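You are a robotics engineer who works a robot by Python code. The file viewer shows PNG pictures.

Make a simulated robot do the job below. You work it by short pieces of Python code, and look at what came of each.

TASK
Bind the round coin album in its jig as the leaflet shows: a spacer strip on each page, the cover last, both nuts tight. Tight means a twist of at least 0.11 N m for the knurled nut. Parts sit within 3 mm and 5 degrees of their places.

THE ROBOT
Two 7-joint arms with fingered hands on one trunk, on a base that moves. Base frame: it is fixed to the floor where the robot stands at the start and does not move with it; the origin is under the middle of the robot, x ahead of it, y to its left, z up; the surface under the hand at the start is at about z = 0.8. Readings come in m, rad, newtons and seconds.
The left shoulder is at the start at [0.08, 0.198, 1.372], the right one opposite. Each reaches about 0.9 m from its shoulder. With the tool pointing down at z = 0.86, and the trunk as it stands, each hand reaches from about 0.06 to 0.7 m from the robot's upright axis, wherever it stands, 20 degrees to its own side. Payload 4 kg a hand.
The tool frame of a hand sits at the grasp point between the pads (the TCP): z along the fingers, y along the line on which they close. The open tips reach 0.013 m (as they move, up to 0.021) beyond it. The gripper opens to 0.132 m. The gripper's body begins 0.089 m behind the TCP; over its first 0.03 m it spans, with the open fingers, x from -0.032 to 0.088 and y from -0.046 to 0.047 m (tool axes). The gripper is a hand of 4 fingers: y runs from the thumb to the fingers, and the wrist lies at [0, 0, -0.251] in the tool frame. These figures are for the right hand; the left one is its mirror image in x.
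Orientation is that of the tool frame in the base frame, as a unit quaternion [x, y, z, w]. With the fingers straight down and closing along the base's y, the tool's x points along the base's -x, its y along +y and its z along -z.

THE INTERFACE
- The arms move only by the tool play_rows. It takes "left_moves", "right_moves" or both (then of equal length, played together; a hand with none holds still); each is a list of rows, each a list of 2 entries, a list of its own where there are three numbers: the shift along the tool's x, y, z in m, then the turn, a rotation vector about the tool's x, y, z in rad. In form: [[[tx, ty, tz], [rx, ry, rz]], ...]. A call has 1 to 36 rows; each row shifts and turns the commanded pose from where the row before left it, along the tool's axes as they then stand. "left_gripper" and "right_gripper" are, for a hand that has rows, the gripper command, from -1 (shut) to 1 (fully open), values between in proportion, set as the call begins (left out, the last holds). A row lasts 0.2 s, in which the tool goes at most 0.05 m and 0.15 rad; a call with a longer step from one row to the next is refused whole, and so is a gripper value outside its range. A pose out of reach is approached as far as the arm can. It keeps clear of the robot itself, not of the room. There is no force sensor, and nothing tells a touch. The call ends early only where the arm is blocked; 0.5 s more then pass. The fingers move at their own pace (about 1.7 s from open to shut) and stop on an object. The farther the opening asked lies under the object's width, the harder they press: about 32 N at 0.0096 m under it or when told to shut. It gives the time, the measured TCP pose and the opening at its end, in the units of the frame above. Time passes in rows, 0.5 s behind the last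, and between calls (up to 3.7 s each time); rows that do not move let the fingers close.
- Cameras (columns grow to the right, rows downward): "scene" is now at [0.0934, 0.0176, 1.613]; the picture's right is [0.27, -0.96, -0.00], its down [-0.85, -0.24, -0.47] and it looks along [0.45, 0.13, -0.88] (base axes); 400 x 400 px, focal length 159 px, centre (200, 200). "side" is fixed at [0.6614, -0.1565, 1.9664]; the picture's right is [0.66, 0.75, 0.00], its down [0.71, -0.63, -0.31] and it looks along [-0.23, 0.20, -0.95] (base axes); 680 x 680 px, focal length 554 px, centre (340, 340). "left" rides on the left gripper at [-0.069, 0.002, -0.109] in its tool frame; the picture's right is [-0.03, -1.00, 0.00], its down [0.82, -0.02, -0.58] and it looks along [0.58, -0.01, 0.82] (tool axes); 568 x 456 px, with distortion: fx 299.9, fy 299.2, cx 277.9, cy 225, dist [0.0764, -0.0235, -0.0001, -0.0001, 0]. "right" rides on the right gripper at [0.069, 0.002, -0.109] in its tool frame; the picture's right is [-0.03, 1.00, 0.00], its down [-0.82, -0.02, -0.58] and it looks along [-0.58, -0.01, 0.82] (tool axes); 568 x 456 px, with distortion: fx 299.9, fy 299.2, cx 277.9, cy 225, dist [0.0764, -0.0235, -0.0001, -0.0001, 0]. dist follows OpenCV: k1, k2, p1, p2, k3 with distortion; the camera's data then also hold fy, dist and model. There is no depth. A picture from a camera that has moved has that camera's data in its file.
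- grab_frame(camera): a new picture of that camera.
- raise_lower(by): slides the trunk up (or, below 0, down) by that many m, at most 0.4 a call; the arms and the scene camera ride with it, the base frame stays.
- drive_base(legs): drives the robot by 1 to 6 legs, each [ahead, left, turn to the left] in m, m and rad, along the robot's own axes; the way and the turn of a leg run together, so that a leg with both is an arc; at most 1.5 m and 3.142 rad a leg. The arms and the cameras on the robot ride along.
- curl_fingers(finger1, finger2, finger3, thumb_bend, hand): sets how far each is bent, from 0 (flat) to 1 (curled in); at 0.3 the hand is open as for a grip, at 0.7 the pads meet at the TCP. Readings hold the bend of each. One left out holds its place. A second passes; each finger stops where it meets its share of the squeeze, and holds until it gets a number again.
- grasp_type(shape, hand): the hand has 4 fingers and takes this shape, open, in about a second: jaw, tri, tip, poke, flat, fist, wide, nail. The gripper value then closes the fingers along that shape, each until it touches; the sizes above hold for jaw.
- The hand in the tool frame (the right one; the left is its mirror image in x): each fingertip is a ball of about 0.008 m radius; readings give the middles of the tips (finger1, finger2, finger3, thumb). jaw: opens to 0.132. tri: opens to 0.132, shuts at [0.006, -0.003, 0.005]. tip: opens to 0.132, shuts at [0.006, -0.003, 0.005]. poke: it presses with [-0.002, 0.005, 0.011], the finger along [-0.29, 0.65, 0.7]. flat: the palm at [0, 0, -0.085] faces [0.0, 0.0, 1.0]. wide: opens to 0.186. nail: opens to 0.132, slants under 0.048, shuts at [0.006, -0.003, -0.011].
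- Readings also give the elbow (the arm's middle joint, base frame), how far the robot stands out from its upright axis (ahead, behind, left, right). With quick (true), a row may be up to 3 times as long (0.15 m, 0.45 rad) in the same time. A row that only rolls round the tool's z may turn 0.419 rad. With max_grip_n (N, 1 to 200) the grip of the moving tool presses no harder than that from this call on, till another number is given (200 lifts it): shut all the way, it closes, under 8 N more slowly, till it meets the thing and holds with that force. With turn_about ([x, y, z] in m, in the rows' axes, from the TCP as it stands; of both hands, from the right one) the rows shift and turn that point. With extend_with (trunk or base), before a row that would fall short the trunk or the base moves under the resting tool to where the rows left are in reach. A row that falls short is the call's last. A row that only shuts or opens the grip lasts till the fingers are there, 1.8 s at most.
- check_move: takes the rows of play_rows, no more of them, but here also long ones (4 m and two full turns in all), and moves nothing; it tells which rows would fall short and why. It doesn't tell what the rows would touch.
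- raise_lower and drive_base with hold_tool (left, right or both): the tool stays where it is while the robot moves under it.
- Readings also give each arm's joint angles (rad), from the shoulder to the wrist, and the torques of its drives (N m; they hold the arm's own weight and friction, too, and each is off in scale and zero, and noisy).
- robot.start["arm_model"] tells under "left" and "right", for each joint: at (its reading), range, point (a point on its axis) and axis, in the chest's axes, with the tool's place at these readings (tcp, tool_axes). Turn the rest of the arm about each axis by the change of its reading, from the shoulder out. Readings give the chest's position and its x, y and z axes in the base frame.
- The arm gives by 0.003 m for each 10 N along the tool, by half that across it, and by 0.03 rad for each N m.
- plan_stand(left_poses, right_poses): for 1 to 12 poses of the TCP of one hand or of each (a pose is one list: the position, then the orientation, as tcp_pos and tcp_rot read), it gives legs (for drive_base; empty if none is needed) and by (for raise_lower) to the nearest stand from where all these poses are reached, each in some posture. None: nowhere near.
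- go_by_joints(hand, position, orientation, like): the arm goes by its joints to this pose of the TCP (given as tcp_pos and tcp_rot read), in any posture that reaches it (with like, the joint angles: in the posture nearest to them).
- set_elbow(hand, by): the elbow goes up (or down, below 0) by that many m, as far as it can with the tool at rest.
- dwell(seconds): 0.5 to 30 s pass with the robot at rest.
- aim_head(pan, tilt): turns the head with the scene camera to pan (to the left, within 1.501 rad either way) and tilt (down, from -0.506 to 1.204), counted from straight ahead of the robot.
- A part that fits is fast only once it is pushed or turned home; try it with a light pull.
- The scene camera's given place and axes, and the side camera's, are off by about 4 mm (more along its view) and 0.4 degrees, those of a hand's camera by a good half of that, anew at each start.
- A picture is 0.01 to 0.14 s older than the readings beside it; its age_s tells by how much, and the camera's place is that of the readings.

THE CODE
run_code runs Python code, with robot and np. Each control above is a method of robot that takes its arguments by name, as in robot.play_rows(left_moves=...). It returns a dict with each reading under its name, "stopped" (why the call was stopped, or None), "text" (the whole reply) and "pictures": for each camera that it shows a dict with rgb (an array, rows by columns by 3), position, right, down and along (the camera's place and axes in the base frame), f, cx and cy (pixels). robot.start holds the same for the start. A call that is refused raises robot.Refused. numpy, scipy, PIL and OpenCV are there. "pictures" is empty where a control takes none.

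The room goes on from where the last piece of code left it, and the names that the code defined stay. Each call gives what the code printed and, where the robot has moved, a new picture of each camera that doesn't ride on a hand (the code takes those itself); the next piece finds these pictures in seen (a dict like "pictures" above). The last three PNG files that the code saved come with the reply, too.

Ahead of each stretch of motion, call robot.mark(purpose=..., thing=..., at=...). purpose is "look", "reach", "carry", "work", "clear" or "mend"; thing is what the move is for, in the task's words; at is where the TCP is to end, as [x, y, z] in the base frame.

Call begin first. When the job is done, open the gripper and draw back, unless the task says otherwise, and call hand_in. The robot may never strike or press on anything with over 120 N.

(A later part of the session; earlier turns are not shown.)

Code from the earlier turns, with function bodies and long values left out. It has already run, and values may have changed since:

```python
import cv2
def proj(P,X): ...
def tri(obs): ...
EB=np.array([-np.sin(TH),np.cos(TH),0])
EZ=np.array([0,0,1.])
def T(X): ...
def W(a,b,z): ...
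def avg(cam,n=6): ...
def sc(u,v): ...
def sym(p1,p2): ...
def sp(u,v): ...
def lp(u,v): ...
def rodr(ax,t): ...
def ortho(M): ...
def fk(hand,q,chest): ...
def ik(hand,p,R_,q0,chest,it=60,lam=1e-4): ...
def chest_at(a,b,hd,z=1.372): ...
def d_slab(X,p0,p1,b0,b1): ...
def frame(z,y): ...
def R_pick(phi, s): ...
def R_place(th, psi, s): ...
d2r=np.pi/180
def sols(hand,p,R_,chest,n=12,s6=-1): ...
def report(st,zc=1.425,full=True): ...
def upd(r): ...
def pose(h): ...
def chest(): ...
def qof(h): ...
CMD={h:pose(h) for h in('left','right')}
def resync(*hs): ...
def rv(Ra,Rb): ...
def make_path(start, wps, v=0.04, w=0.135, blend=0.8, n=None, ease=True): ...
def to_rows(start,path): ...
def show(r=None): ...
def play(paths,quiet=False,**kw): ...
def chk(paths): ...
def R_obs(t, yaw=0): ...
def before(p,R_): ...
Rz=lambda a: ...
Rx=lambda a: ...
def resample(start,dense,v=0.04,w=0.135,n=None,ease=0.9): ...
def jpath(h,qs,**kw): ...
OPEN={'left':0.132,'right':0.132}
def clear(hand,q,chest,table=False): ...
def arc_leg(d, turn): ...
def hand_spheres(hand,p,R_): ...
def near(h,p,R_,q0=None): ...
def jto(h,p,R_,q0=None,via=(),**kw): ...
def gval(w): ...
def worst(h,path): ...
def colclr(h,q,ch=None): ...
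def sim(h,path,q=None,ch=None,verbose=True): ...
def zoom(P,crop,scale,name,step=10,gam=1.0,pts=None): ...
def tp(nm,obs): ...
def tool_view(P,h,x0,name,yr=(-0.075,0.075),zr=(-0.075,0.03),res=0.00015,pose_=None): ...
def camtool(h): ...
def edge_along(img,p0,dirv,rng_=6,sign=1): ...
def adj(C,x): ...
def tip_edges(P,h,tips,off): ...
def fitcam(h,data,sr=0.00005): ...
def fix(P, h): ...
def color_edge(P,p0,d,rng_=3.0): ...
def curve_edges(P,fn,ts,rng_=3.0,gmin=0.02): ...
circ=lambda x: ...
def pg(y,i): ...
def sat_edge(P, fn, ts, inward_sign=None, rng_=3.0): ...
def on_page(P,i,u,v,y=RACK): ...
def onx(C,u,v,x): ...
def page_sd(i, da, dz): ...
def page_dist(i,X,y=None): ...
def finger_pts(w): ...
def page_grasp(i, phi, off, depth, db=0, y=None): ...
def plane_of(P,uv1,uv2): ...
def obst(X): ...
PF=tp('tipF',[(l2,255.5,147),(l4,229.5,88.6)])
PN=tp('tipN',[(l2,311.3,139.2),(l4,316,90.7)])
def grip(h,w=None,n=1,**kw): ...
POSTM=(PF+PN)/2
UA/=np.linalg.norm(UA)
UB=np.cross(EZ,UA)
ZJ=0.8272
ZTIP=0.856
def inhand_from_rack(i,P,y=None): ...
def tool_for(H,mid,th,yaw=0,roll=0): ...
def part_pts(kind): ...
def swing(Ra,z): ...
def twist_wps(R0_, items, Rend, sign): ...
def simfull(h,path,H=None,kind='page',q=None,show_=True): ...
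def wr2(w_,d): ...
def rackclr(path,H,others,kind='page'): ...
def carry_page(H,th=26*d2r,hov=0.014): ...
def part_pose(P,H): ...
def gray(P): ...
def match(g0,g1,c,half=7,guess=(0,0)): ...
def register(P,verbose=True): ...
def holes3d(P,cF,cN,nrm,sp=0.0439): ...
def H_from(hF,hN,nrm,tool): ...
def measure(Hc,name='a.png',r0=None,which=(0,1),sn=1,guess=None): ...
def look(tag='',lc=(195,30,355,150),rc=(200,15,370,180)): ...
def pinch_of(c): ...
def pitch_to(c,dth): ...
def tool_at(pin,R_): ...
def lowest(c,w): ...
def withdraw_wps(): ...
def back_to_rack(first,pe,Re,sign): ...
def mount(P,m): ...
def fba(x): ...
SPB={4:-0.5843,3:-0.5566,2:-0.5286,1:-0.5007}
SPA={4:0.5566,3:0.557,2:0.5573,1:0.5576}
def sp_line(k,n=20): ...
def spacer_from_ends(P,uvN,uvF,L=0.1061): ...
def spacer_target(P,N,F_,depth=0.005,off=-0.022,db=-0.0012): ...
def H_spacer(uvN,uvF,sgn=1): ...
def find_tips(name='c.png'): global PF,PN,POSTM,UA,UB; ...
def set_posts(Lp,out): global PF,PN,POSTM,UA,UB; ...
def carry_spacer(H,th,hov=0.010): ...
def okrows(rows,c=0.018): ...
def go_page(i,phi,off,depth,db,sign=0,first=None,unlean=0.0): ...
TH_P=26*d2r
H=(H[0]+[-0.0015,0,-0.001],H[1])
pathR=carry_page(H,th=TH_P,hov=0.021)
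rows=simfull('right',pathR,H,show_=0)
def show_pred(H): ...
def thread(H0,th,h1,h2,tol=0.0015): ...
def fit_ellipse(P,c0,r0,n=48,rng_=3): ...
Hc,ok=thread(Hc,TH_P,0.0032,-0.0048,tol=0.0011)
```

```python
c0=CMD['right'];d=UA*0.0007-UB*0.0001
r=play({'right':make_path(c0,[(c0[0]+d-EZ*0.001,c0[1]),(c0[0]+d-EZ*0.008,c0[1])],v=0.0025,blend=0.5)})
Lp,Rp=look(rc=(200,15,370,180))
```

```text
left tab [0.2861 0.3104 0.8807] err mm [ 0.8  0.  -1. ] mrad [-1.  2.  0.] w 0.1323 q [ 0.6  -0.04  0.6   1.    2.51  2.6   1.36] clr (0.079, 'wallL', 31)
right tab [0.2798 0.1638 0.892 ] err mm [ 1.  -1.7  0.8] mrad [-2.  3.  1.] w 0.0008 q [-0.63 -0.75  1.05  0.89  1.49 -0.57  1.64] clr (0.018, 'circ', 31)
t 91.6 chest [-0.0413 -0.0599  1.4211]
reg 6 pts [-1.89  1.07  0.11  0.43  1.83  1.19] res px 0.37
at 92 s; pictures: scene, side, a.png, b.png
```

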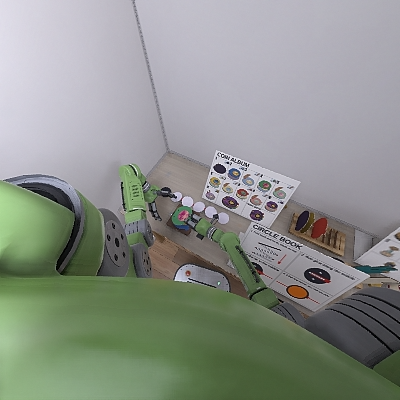

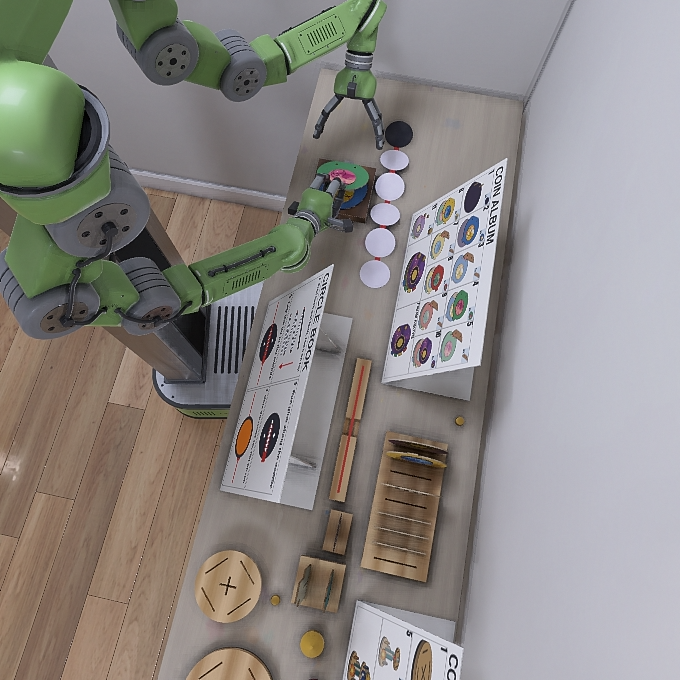

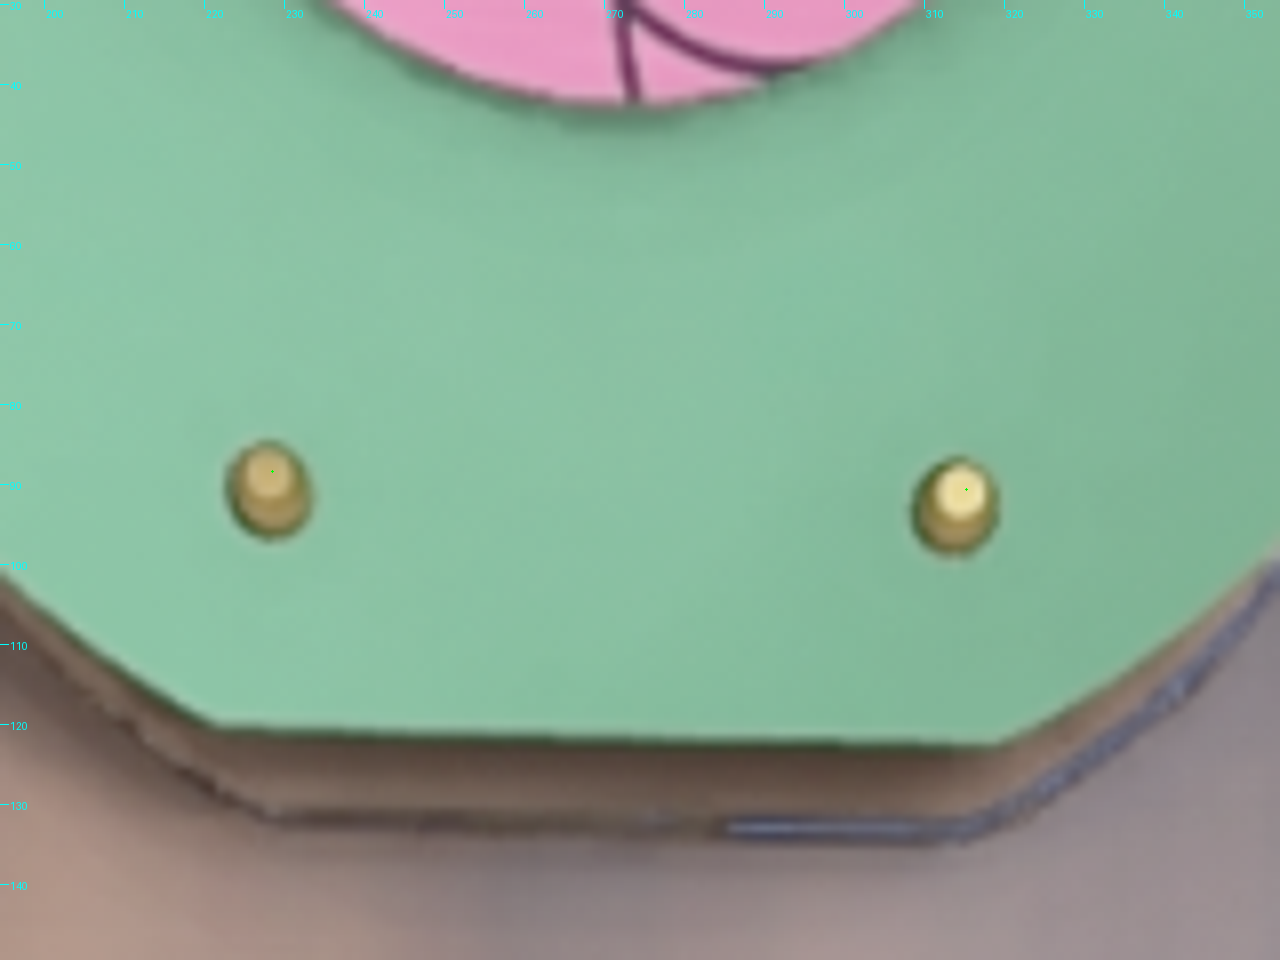

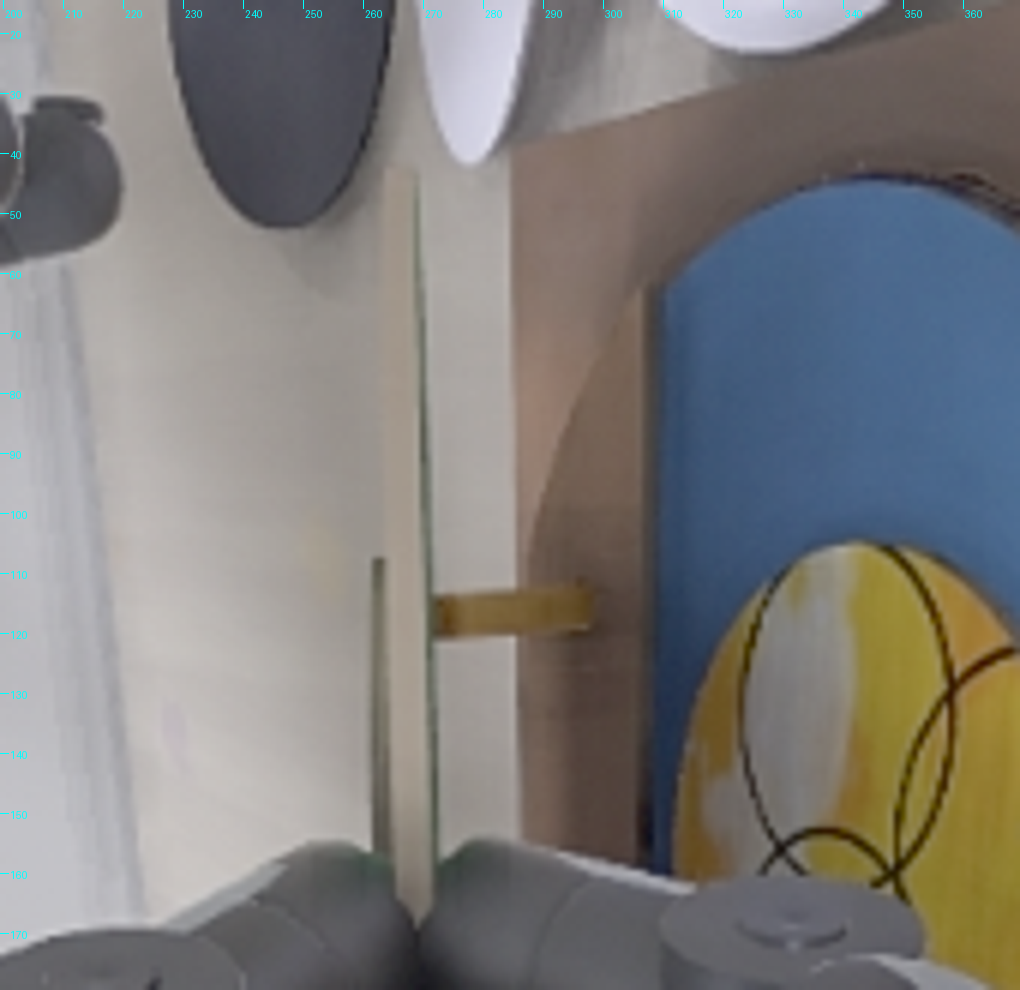

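```python
def let_down(ztop,dth=9):
    c0=CMD['right'];pin=pinch_of(c0);R1_=pitch_to(c0[1],dth*d2r)
    t0=tool_at(pin-UB*0.003,R1_);dz=ztop+0.0025-lowest(t0,0.014);tgt=(t0[0]+EZ*dz,t0[1]);print('sink',dz)
    path=[c0]*3+make_path(c0,[tgt],v=0.006,w=0.035,blend=0.7);rows=simfull('right',path,None,show_=0)
    r=play({'right':path},right_gripper=gval(0.015));OPEN['right']=0.015;return r
robot.mark(purpose='clear',thing='green page',at=[float(x) for x in W(0.278,0.13,0.87)])
r=let_down(ZJ+0.0025)
Lp,Rp=look(lc=(150,0,400,170),rc=(180,0,400,290))
```

```text
sink -0.032370025696102256
rows 11 min clr (0.02, 'circ', 31) part 9 col 0.061 e 0.0002 dq 0.05
left tab [0.2859 0.3106 0.8806] err mm [ 0.6  0.2 -1.1] mrad [-1.  2.  0.] w 0.1323 q [ 0.6  -0.04  0.6   1.    2.51  2.6   1.36] clr (0.079, 'wallL', 31)
right tab [0.2785 0.1604 0.8598] err mm [-0.3 -2.5  0.3] mrad [-4. -1.  4.] w 0.0152 q [-0.68 -0.76  1.21  0.7   1.19 -0.51  1.85] clr (0.031, 'circ', 31)
t 95.1 chest [-0.0411 -0.0597  1.4211]
reg 6 pts [-1.95  1.11 -0.3   0.17  0.65 -0.3 ] res px 0.86
at 95 s; pictures: scene, side, a.png, b.png
```

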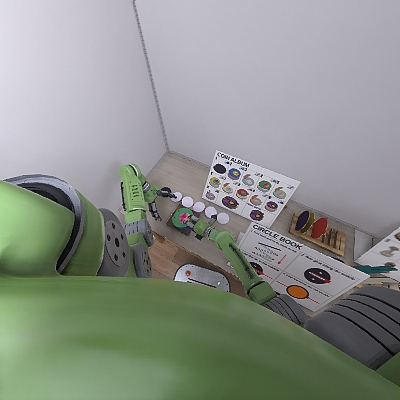

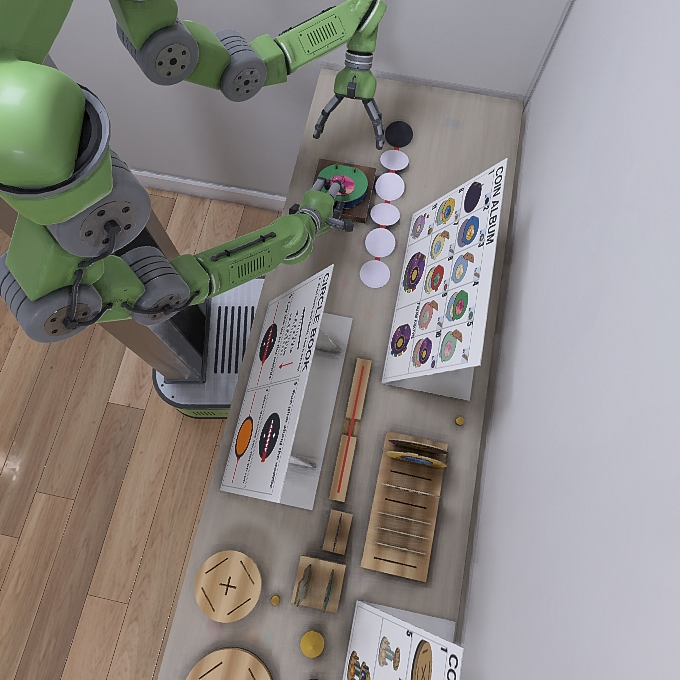

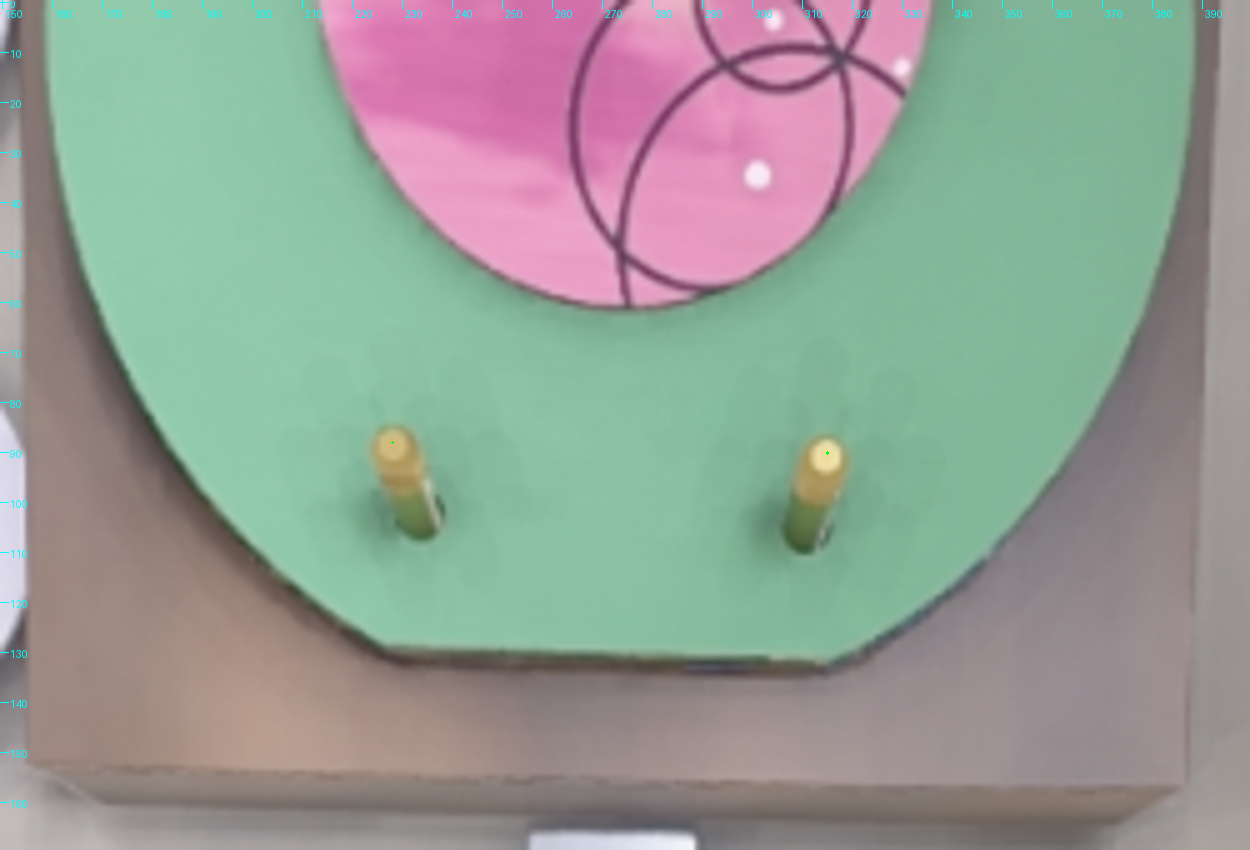

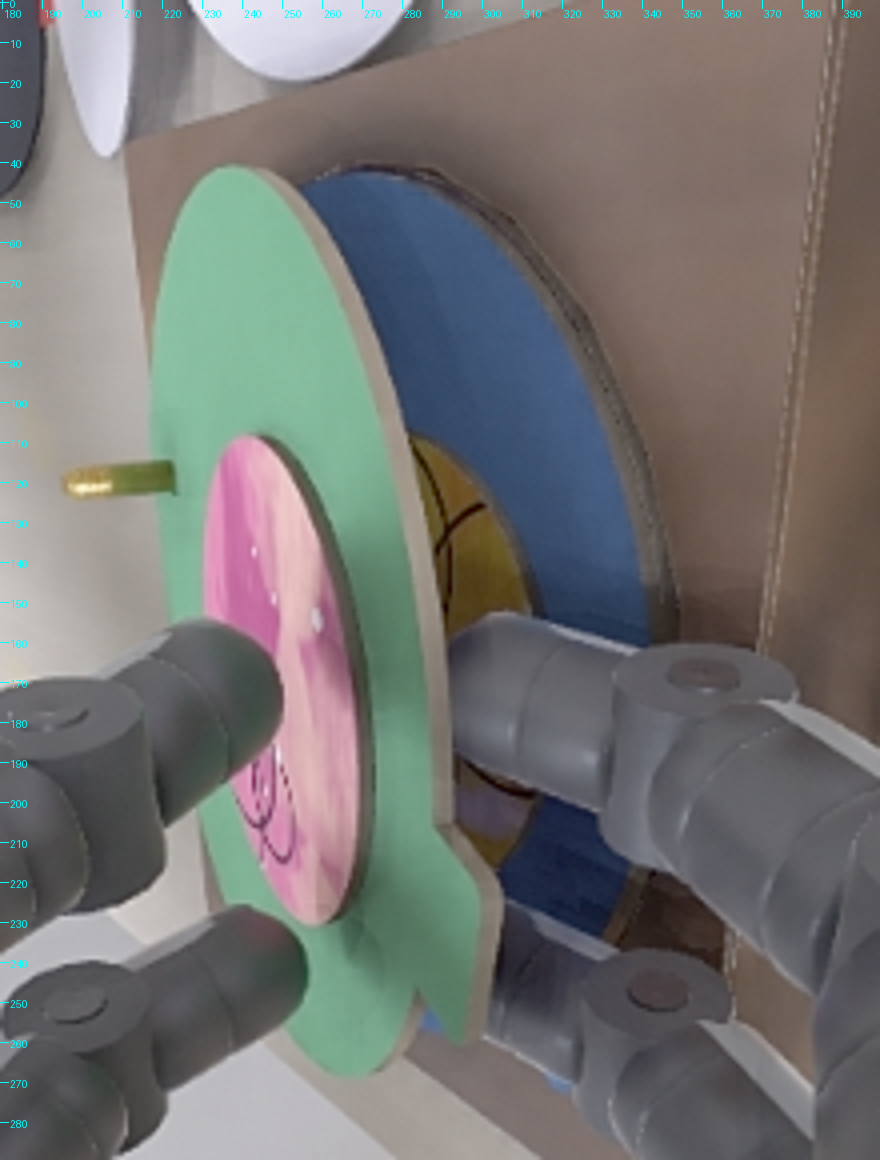

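```python
def withdraw_wps(dist=0.03,dth=4):
    pin=pinch_of(CMD['right']);R1_=pitch_to(CMD['right'][1],dth*d2r)
    a=tool_at(pin-UB*dist+EZ*0.001,R1_);b=tool_at(pin-UB*(dist+0.001)+EZ*0.05,R1_)
    return [a+(0.012,),b+(0.03,)]
def spacer_pose(k,tilt,lean,z):
    Rs=frame(W(tilt,-lean,-1),W(0.0156,1,0));return W(SPA[k]-0.0232,SPB[k]-0.001,z),Rs
def go_spacer(k,tilt,lean,nm):
    pe,Rs=spacer_pose(k,tilt,lean,0.851);pf,_=spacer_pose(k,tilt,lean,0.838)
    path=back_to_rack(withdraw_wps(),pe,Rs,-1);rows=simfull('right',path+[(pf,Rs)],None,show_=0);print(np.round(rows[-1][7],2))
    r=chk({'right':path+[(pf,Rs)]})
    if not(okrows(rows) and r['text'].startswith('every')): return None
    return path,pf
res=go_spacer(3,0.035,0.025,'spacer strip 2')
```

```text
rows 38 min clr (0.027, 'circ', 31) part 9 col 0.016 e 0.0002 dq 0.22
[ 0.82  0.82 -0.06  0.52  0.42 -1.47 -1.74]
every row is in reach
right fingertips at the last pose, as now bent (base frame): [[0.74, -0.123, 0.834], [0.769, -0.102, 0.835], [0.787, -0.127, 0.836], [0.757, -0.148, 0.835]]
at 95 s; pictures: scene, side
```

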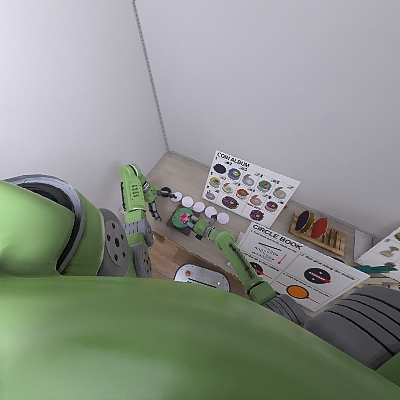

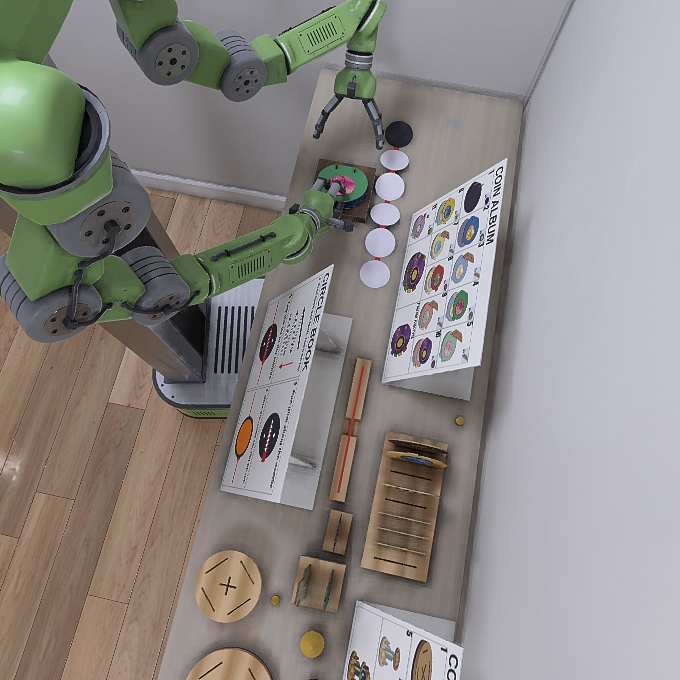

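```python
def finger_rack(path,others,w=0.009):
    Pn,rr=finger_pts(w);out=9
    for p,R_ in path:
        X=p+Pn@R_.T
        for i in others: out=min(out,(page_dist(i,X)-rr).min())
    return round(out,4)
def run_to_spacer(res,k,nm,others):
    path,pf=res;fr=finger_rack(path,others);print('fingers to pages',fr)
    if fr<0.012: return
    r=play({'right':path[:7]},quiet=True)
    robot.mark(purpose='reach',thing=nm,at=[float(x) for x in pf])
    if not r['stopped']: r=play({'right':path[7:]},right_gripper=gval(0.0085));OPEN['right']=0.0085
    Rp=fix(avg('right',3),'right');print('tool-cmd',1000*T(Rp['toolp']-CMD['right'][0]))
    zoom(Rp,(220,110,380,330),6,'b.png',gam=0.7,pts=[proj(Rp,X) for X in sp_line(k)])
    Lp,out=find_tips();zoom(Lp,(150,0,400,170),4,'a.png',gam=0.6)
    return Rp,Lp
Rp,Lp=run_to_spacer(res,3,'spacer strip 2',[0,1,3])
```

```text
fingers to pages 0.0501
left tab [0.2859 0.3097 0.8825] err mm [ 0.6 -0.7  0.8] mrad [-1.  2.  0.] w 0.1323 q [ 0.6  -0.06  0.64  0.96  2.54  2.57  1.38] clr (0.08, 'wallL', 31)
right tab [ 0.5351 -0.5577  0.8513] err mm [ 1.3 -0.1  0.3] mrad [-3.  0. -5.] w 0.0093 q [ 0.82  0.72  0.11  0.51  0.45 -1.54 -1.72] clr (0.05, 'car', 11)
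t 104.1 chest [-0.0393 -0.0603  1.4239]
tool-cmd [0.9952 0.0474 0.0703]
reg 6 pts [ 0.41  1.06 -0.22 -0.64  0.02  2.66] res px 0.53
at 104 s; pictures: scene, side, b.png, c.png, a.png
```

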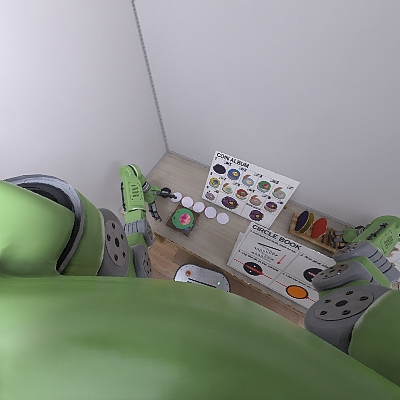

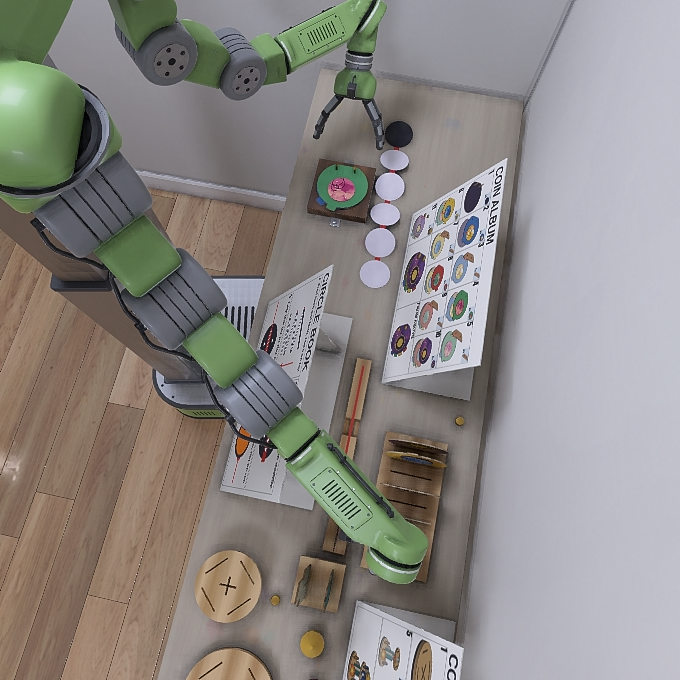

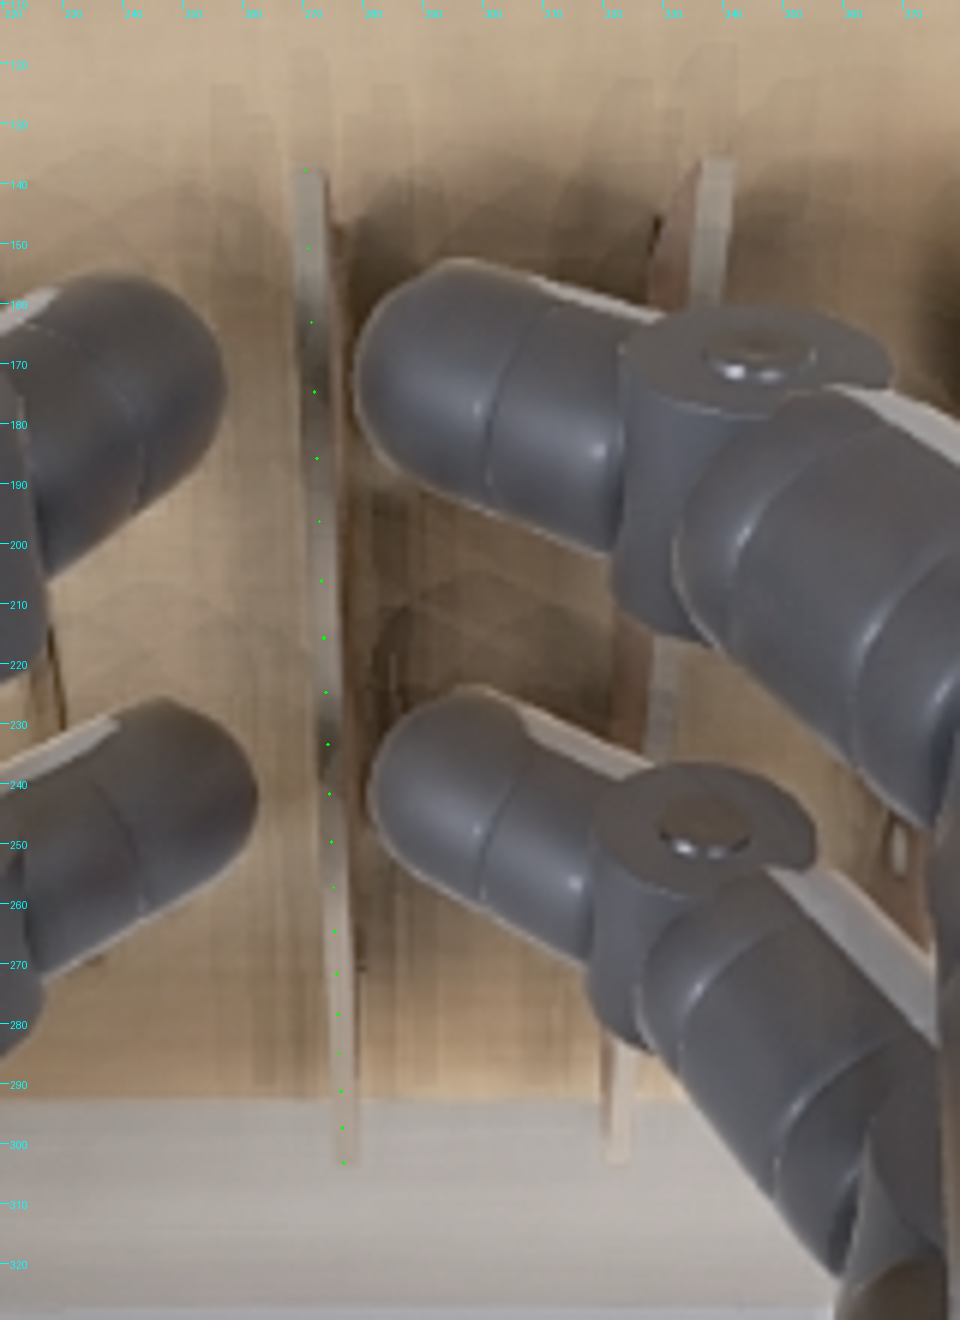

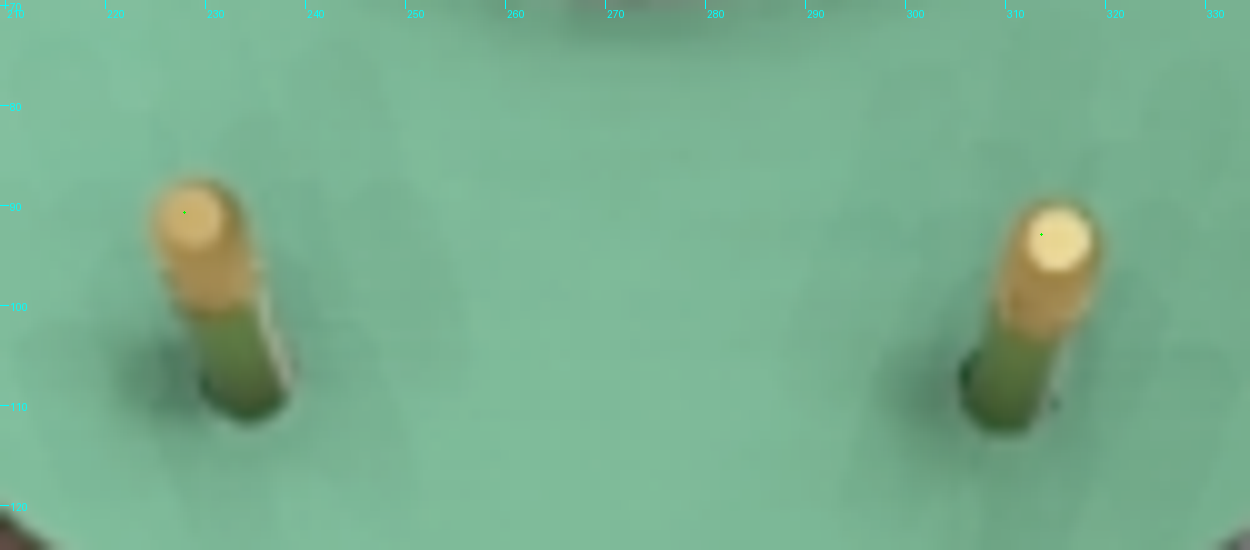

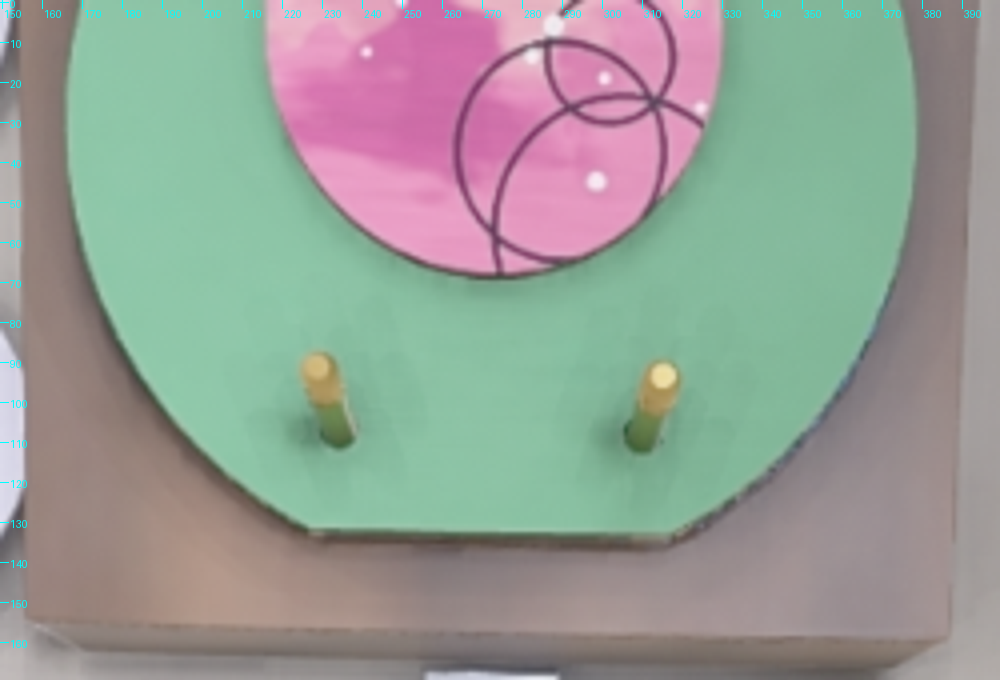

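```python
set_posts(Lp,[(228.7,91.1),(315.4,93.2)])
def pick_spacer(Rp,uvN,uvF,depth,db=-0.0008):
    N_,F_=spacer_from_ends(Rp,uvN,uvF);tgt=spacer_target(Rp,N_,F_,depth,-0.022,db)
    d=tgt[0]-CMD['right'][0]
    r=play({'right':make_path(CMD['right'],[tgt],v=0.004,blend=0.6)},quiet=True)
    if r['stopped']: return None
    grip('right');OPEN['right']=0.003
    Q=fix(avg('right',2),'right');zoom(Q,(220,110,380,340),5,'c.png',gam=0.7)
    Rt=Rp['toolR'];ex=Rt.T@(F_-N_);ex[1]=0;ex/=np.linalg.norm(ex);ez=np.array([0,1.,0]);ey=np.cross(ez,ex)
    m=Rt.T@((N_+F_)/2-Rp['toolp']-d);m[1]=0.0015
    return m+ey*0.0132,np.column_stack([ex,ey,ez])
HS=pick_spacer(Rp,(269.3,137.8),(275.4,303.7),0.0045);print(HS)
def carry_spacer(H,th,hov=0.010):
    p0,R0_=CMD['right'];pe,Re=tool_for(H,POSTM+EZ*hov,th);a0=T(p0)
    items=[(p0+EZ*0.016,R0_[:,2],0,0.012),(W(a0[0]-0.005,a0[1],0.96),R0_[:,2],0,0.045),(W(0.515,a0[1]+0.04,1.01),W(-0.05,0.06,-1),0.0),
           wr2((0.51,-0.33,1.265),(-0.13,0.22,-0.96))+(0.2,),wr2((0.457,-0.125,1.232),(-0.06,0.48,-0.87))+(0.5,),wr2((0.33,-0.01,1.14),(0.0,0.70,-0.7))+(0.8,),(pe+EZ*0.035-EB*0.012,Re[:,2],1.0,0.04)]
    wps,tw=twist_wps(R0_,items,Re,0)
    return make_path(CMD['right'],wps+[(pe,Re,0.015)],v=0.047,w=0.143,blend=0.9)
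TH_S=34*d2r
pathR=carry_spacer(HS,TH_S,0.009);rows=simfull('right',pathR,HS,'spacer',show_=0);print(rackclr(pathR,HS,[0,1,3],'spacer'),finger_rack(pathR,[0,1,3],0.0))
if okrows(rows):
    robot.mark(purpose='carry',thing='spacer strip 2',at=[float(x) for x in tool_for(HS,POSTM-EZ*0.004,TH_S)[0]])
    r=play({'right':pathR});Hc,Lp,Rp,hh=measure(HS,'a.png');print(Hc[0])
```

```text
posts moved mm [0.02 0.18 0.  ] [-0.08  0.13  0.  ] sp 0.04378201859748875
ends [ 0.5036 -0.5566  0.8392] [ 0.6097 -0.5585  0.8392] in tool mm [31.5835  0.8711 10.7026] [-74.4474   0.1444  14.4605]
shift mm [ -0.3225  -0.3104 -11.3321]
right width 0.0 tips [[0.0179, 0.0067, 0.0041], [-0.0181, 0.0063, 0.0052], [-0.0182, -0.0052, 0.0041], [0.0196, -0.0046, 0.0038]] stopped None
(array([-0.0217,  0.0015,  0.0145]), array([[-0.9994,  0.0354,  0.    ],
       [ 0.    , -0.    ,  1.    ],
       [ 0.0354,  0.9994,  0.    ]]))
rows 29 min clr (0.038, 'circ', 5) part 0.031 col 0.014 e 0.0002 dq 0.20
0.0434 0.0557
left tab [0.2852 0.3127 0.8819] err mm [-0.1  2.3  0.2] mrad [-1. -0.  1.] w 0.1323 q [ 0.6  -0.06  0.65  0.96  2.52  2.59  1.36] clr (0.078, 'wallL', 31)
right tab [0.264  0.2379 0.8745] err mm [-1.2  0.1  3.1] mrad [ 1. -2. -3.] w 0.0007 q [-0.77 -0.39  0.77  0.96  1.04 -0.71 -0.93] clr (0.067, 'circ', 29)
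t 113.3 chest [-0.0417 -0.0579  1.4203]
reg 6 pts [ 0.05  0.06 -0.58 -0.41 -0.03 -1.39] res px 0.39
hole [227.33  76.88] [ 11.8  14.  153.6] pred [224.6  79.5]
hole [322.23  79.7 ] [11.7 13.4 23. ] pred [317.8  81.7]
holes - tips mm [-1.66  0.14 12.02] [-1.78  0.29 11.7 ] off tool plane mm 2.08
[-0.02   0.004  0.013]
at 113 s; pictures: scene, side, c.png, a.png
```

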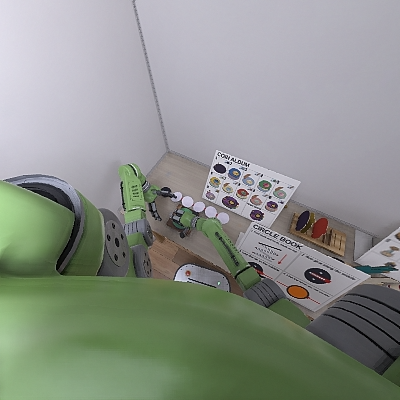

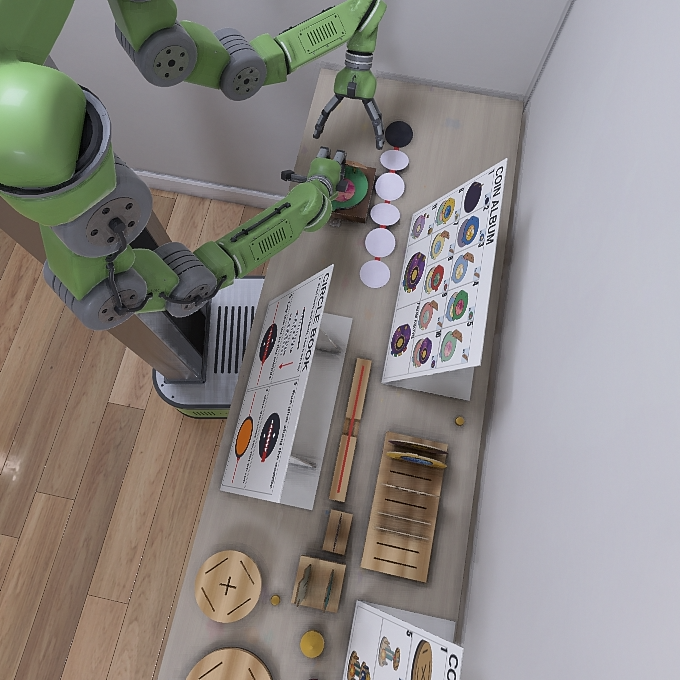

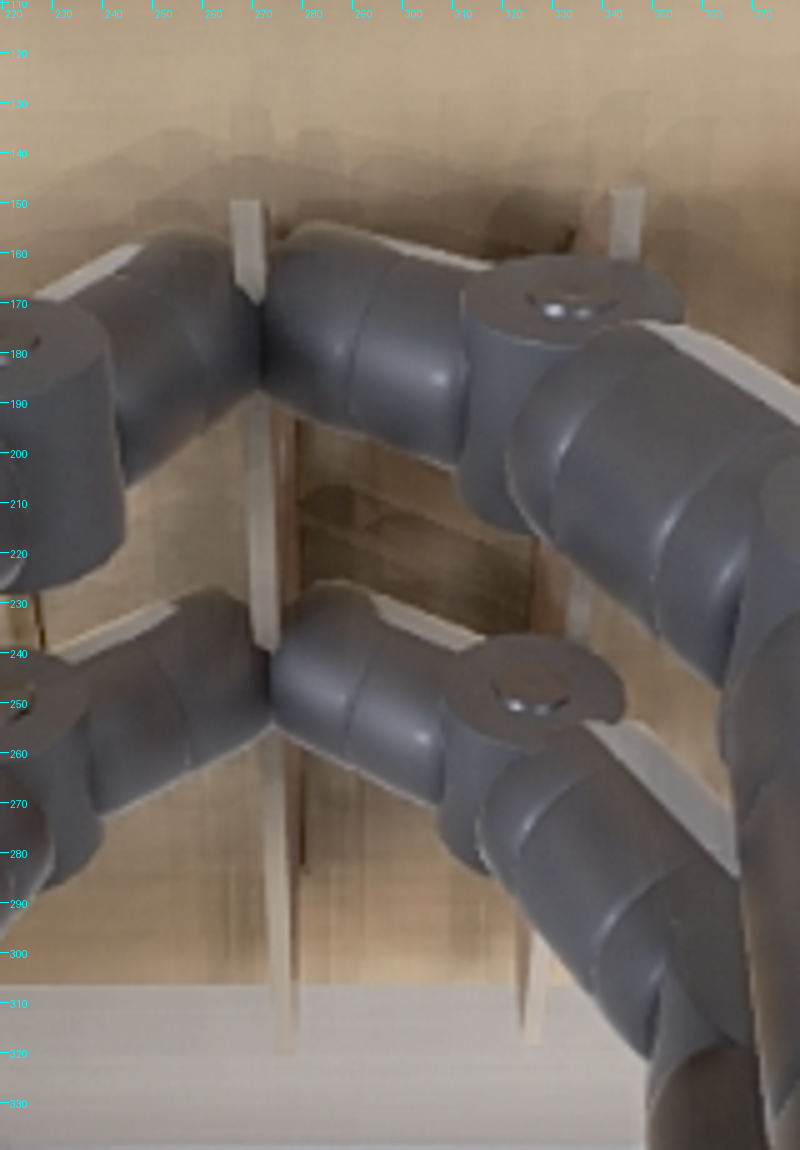

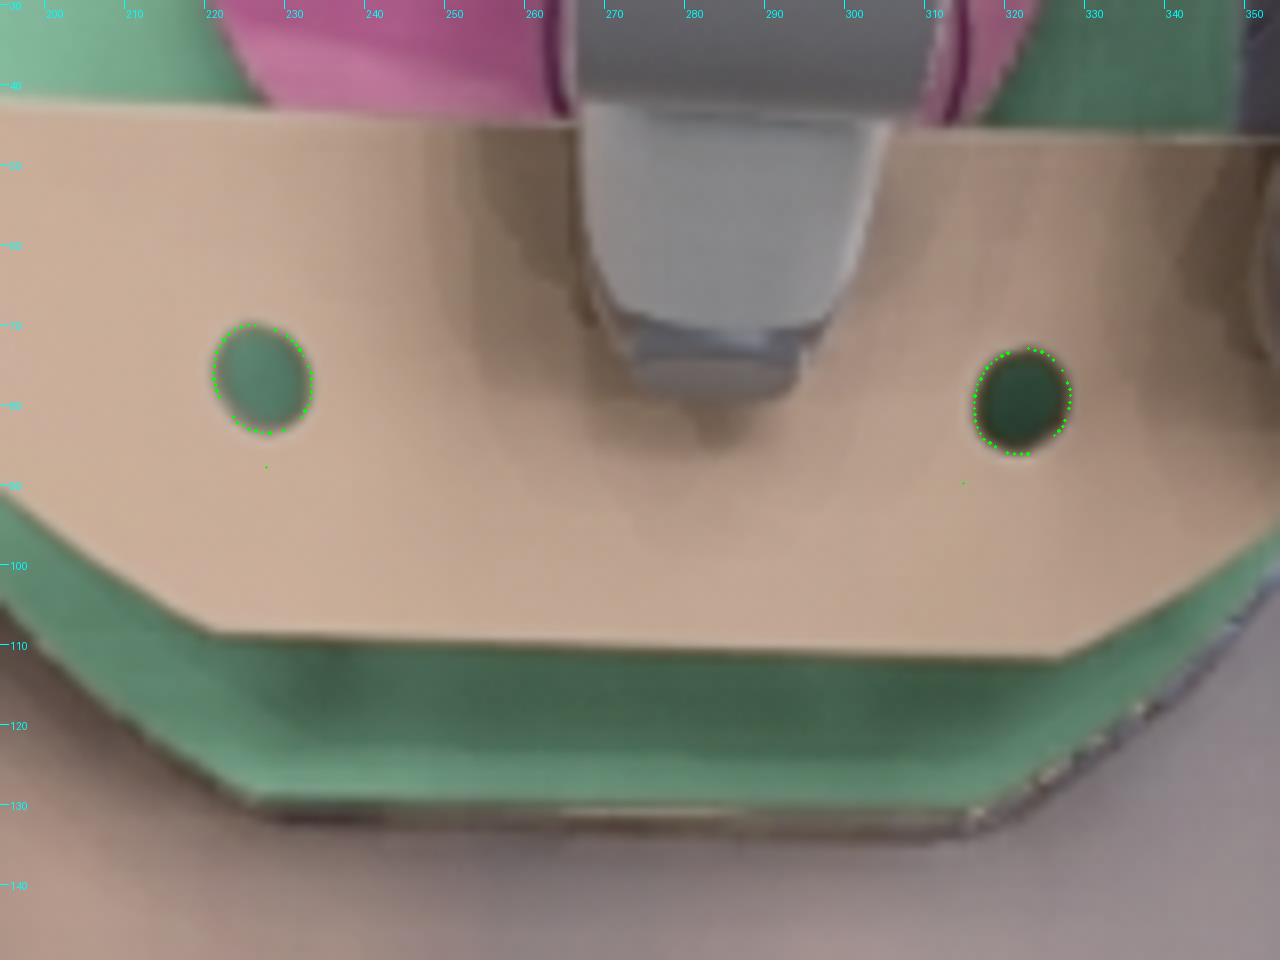

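```python
def shift(da,db,dz,v=0.004,lead=None):
    c0=CMD['right'];d=UA*da+UB*db
    wps=[(c0[0]+d+EZ*lead,c0[1])] if lead is not None else []
    return play({'right':make_path(c0,wps+[(c0[0]+d+EZ*dz,c0[1])],v=v,blend=0.5)},quiet=True)
r=shift(0.0013,0.0004,-0.0088);Hc,Lp,Rp,hh=measure(Hc,'a.png')
zoom(Rp,(160,100,380,340),4,'b.png',gam=0.6)
def actual_tool(Rp): return Rp['toolp'],Rp['toolR']
print('lowest finger z shut',lowest(actual_tool(Rp),-0.002),'by cmd',lowest(CMD['right'],-0.002))
```

```text
reg 6 pts [ 0.04  0.04 -0.55 -0.38 -0.01 -1.18] res px 0.43
hole [226.14  86.72] [ 10.6  13.  147.4] pred [227.3  86.2]
hole [314.77  89.64] [11.1 11.9 30.9] pred [316.8  88.8]
holes - tips mm [0.42 0.44 2.28] [0.3  0.64 1.8 ] off tool plane mm 1.98
lowest finger z shut 0.8417247780602191 by cmd 0.8412715053272464
at 115 s; pictures: scene, side, a.png, b.png
```

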